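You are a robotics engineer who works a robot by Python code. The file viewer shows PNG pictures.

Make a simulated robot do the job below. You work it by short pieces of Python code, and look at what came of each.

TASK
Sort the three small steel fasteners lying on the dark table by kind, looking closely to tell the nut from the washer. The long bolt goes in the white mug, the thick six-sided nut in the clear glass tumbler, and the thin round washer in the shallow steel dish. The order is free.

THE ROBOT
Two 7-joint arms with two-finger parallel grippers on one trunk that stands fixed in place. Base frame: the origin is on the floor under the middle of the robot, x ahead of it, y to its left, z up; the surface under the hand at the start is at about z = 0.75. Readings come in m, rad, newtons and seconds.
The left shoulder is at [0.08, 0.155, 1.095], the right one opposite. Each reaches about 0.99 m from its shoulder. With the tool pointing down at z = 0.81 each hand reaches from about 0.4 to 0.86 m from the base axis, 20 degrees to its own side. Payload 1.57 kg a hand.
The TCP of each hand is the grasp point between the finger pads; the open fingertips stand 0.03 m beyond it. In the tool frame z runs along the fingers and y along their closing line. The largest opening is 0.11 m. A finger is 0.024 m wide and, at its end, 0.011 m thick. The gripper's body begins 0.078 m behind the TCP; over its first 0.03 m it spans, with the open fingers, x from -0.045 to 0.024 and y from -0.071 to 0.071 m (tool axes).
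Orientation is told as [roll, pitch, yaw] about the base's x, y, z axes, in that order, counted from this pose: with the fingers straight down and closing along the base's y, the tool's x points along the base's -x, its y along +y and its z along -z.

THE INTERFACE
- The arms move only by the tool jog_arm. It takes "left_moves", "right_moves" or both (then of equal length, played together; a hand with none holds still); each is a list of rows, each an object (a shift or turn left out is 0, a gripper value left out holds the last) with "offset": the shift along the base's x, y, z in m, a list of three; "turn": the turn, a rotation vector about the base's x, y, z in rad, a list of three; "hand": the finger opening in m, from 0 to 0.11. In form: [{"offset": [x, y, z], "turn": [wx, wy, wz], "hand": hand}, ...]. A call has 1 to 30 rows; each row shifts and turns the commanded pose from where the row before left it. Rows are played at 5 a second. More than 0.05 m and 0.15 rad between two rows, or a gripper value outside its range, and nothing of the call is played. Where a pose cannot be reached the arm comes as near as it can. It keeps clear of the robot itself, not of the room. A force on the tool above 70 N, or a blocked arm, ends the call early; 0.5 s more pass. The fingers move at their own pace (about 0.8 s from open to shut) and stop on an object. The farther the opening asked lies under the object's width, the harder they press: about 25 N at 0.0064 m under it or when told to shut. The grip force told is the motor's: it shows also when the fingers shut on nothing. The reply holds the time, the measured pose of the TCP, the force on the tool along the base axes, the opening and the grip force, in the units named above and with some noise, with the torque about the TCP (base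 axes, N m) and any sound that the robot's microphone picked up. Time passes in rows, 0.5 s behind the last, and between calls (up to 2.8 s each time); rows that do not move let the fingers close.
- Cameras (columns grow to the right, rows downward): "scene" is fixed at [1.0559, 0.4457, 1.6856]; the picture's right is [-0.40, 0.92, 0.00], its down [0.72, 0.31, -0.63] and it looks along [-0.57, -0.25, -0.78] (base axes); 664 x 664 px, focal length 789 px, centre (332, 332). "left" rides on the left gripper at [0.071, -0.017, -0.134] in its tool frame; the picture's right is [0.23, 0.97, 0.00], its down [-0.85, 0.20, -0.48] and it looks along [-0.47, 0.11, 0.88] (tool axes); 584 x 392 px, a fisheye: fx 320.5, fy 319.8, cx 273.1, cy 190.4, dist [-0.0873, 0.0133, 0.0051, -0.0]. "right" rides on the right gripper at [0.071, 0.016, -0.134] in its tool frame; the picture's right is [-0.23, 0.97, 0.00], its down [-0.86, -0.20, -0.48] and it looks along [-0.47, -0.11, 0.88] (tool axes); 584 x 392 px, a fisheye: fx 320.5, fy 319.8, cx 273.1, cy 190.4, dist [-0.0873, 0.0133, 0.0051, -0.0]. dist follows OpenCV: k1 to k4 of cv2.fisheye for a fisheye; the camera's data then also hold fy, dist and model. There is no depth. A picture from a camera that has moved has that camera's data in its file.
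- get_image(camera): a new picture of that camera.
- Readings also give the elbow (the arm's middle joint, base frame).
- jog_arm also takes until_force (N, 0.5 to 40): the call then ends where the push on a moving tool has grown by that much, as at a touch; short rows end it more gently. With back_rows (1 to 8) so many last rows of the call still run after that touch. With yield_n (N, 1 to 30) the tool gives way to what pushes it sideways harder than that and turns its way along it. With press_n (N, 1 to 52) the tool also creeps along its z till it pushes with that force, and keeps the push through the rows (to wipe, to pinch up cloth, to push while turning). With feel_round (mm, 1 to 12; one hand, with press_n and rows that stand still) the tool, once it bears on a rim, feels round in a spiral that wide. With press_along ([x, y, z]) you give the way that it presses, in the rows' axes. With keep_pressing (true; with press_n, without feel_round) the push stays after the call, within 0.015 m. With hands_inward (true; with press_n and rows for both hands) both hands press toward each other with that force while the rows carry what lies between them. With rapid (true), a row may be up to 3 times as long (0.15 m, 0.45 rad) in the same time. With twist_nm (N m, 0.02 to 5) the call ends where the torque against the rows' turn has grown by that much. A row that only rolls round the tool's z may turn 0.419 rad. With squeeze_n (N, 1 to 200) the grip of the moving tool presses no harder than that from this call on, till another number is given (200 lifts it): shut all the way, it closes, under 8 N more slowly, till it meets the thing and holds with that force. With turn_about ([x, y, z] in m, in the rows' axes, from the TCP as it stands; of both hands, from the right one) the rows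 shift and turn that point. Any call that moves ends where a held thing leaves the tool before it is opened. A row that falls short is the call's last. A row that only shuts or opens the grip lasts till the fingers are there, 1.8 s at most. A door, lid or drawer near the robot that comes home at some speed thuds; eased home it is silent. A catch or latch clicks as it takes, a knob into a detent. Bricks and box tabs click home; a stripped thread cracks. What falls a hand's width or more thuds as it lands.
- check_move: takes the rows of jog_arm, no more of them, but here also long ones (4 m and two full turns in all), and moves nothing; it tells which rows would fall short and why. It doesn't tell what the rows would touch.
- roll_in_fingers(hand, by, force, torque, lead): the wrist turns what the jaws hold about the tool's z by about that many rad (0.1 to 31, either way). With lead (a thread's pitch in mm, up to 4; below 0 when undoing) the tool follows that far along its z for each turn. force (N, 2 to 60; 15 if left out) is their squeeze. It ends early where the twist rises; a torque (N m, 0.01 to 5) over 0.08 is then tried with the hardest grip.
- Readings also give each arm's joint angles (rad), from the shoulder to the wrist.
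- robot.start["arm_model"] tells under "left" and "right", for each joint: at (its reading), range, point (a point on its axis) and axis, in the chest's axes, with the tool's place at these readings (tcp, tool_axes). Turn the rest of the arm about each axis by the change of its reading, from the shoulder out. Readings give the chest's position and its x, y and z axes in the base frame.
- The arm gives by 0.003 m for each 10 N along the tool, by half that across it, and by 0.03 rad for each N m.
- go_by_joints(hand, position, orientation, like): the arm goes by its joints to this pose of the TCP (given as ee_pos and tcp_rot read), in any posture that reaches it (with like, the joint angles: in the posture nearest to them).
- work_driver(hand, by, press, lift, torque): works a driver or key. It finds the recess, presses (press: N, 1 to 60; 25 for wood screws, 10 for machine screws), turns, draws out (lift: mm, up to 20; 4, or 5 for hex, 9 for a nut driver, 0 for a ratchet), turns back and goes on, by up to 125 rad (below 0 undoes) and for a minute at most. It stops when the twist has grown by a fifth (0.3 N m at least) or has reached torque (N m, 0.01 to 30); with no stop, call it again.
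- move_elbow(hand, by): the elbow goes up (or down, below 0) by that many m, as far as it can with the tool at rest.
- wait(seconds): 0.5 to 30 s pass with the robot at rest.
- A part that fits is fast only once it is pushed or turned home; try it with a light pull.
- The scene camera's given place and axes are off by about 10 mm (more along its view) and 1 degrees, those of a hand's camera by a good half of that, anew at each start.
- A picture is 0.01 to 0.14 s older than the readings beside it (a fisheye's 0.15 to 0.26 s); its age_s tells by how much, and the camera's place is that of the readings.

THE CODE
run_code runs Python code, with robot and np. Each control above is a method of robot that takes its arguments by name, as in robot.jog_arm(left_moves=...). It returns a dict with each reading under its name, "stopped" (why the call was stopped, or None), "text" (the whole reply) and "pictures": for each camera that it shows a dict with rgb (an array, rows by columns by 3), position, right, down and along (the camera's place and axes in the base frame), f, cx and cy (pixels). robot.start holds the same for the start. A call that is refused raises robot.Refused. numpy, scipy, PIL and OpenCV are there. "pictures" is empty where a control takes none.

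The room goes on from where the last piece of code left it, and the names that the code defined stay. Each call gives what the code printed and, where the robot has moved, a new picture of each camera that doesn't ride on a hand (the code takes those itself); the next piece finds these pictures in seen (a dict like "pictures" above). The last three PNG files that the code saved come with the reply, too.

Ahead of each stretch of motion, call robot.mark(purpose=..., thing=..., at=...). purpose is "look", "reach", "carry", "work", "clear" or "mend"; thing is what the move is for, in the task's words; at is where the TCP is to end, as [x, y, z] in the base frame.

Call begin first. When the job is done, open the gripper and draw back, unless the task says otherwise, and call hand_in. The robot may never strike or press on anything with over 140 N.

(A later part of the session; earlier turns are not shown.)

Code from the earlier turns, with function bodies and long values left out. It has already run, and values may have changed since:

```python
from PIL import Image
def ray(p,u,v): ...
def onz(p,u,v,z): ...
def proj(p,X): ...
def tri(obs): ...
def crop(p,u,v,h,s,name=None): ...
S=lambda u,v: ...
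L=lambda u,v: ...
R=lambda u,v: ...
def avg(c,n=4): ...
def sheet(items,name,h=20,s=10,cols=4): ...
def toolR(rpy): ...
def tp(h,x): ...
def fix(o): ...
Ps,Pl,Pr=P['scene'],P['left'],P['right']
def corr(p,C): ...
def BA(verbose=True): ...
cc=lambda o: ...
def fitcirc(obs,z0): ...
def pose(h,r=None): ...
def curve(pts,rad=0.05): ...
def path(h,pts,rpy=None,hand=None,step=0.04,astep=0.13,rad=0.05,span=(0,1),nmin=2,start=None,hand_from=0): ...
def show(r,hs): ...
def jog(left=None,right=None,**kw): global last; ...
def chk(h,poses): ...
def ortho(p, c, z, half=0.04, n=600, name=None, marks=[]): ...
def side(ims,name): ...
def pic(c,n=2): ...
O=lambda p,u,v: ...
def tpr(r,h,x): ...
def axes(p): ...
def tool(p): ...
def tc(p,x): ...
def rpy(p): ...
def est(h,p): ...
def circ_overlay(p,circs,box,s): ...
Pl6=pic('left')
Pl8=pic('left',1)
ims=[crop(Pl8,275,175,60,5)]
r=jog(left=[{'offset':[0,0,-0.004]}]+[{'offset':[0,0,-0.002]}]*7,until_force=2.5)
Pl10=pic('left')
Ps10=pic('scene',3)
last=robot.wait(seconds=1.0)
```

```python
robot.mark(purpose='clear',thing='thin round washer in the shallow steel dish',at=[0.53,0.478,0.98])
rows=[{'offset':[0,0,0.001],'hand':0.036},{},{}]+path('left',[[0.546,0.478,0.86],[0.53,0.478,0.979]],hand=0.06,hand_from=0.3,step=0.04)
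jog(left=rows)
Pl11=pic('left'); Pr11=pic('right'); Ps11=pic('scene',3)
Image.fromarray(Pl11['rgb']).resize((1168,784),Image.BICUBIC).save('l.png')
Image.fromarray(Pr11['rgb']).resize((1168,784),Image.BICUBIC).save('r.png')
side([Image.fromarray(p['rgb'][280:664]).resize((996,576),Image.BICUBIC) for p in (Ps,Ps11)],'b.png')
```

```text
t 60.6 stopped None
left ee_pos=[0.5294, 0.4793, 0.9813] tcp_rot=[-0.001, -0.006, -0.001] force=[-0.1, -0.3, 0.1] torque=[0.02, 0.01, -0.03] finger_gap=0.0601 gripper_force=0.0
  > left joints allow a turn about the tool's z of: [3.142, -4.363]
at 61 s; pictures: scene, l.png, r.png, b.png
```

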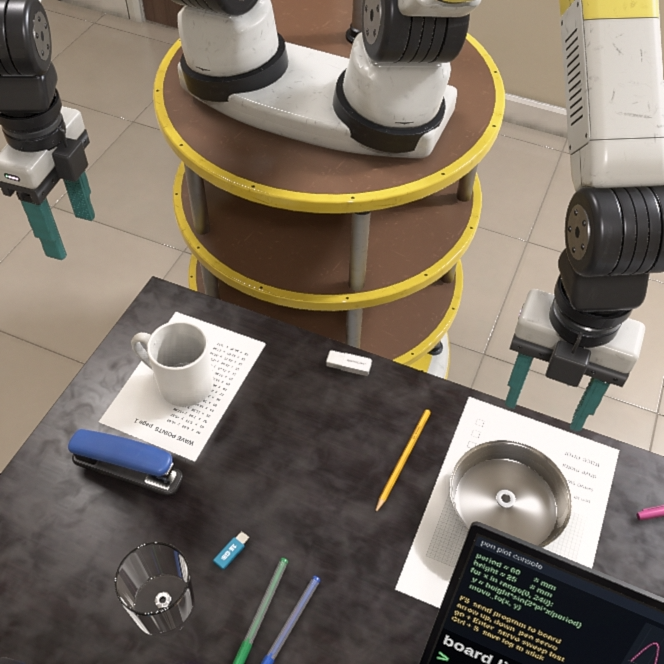

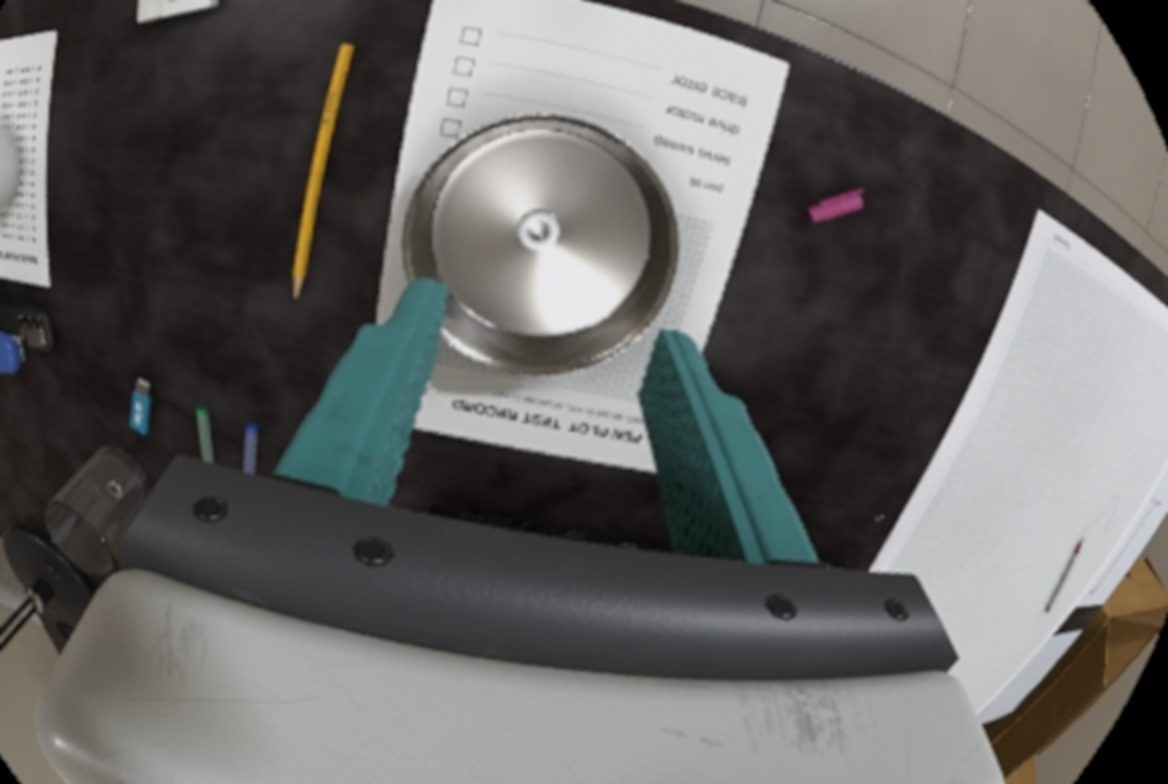

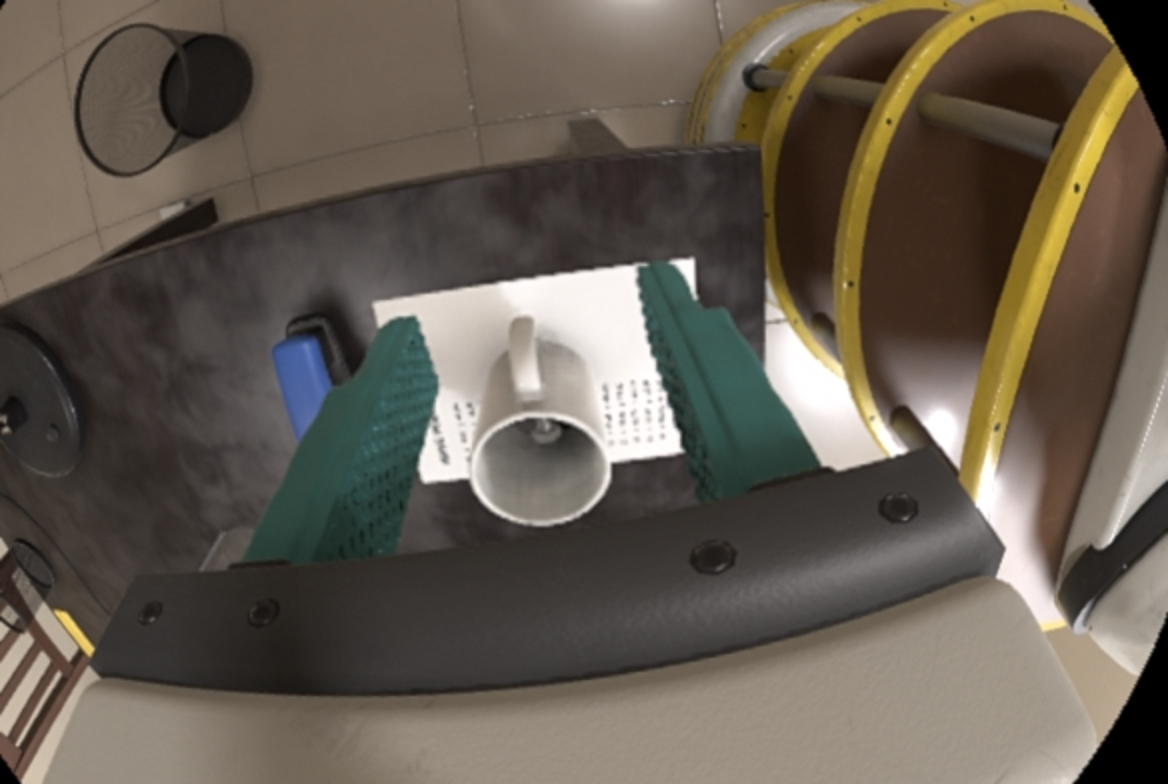

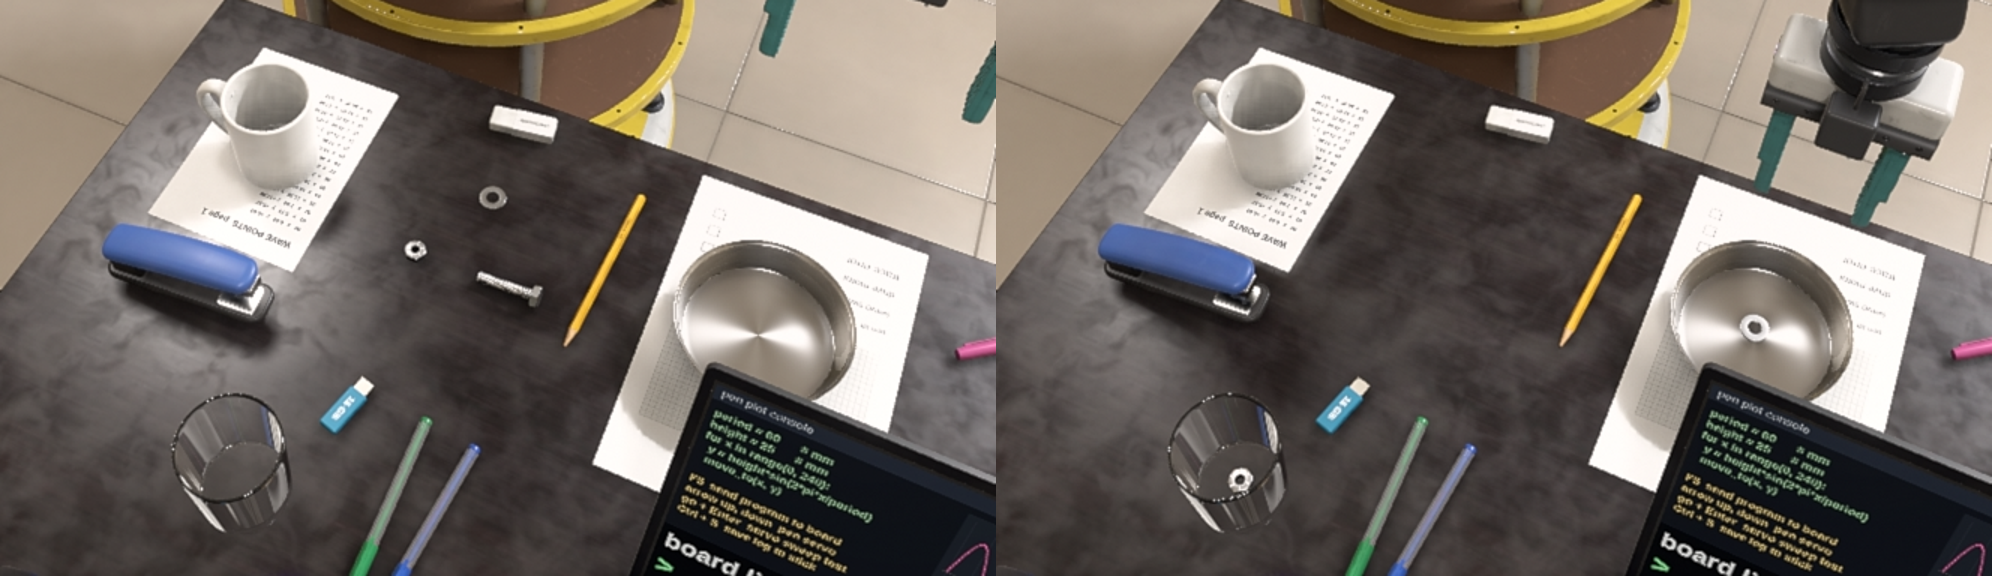

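Request:
hand_in()

```text
Handed in.
```

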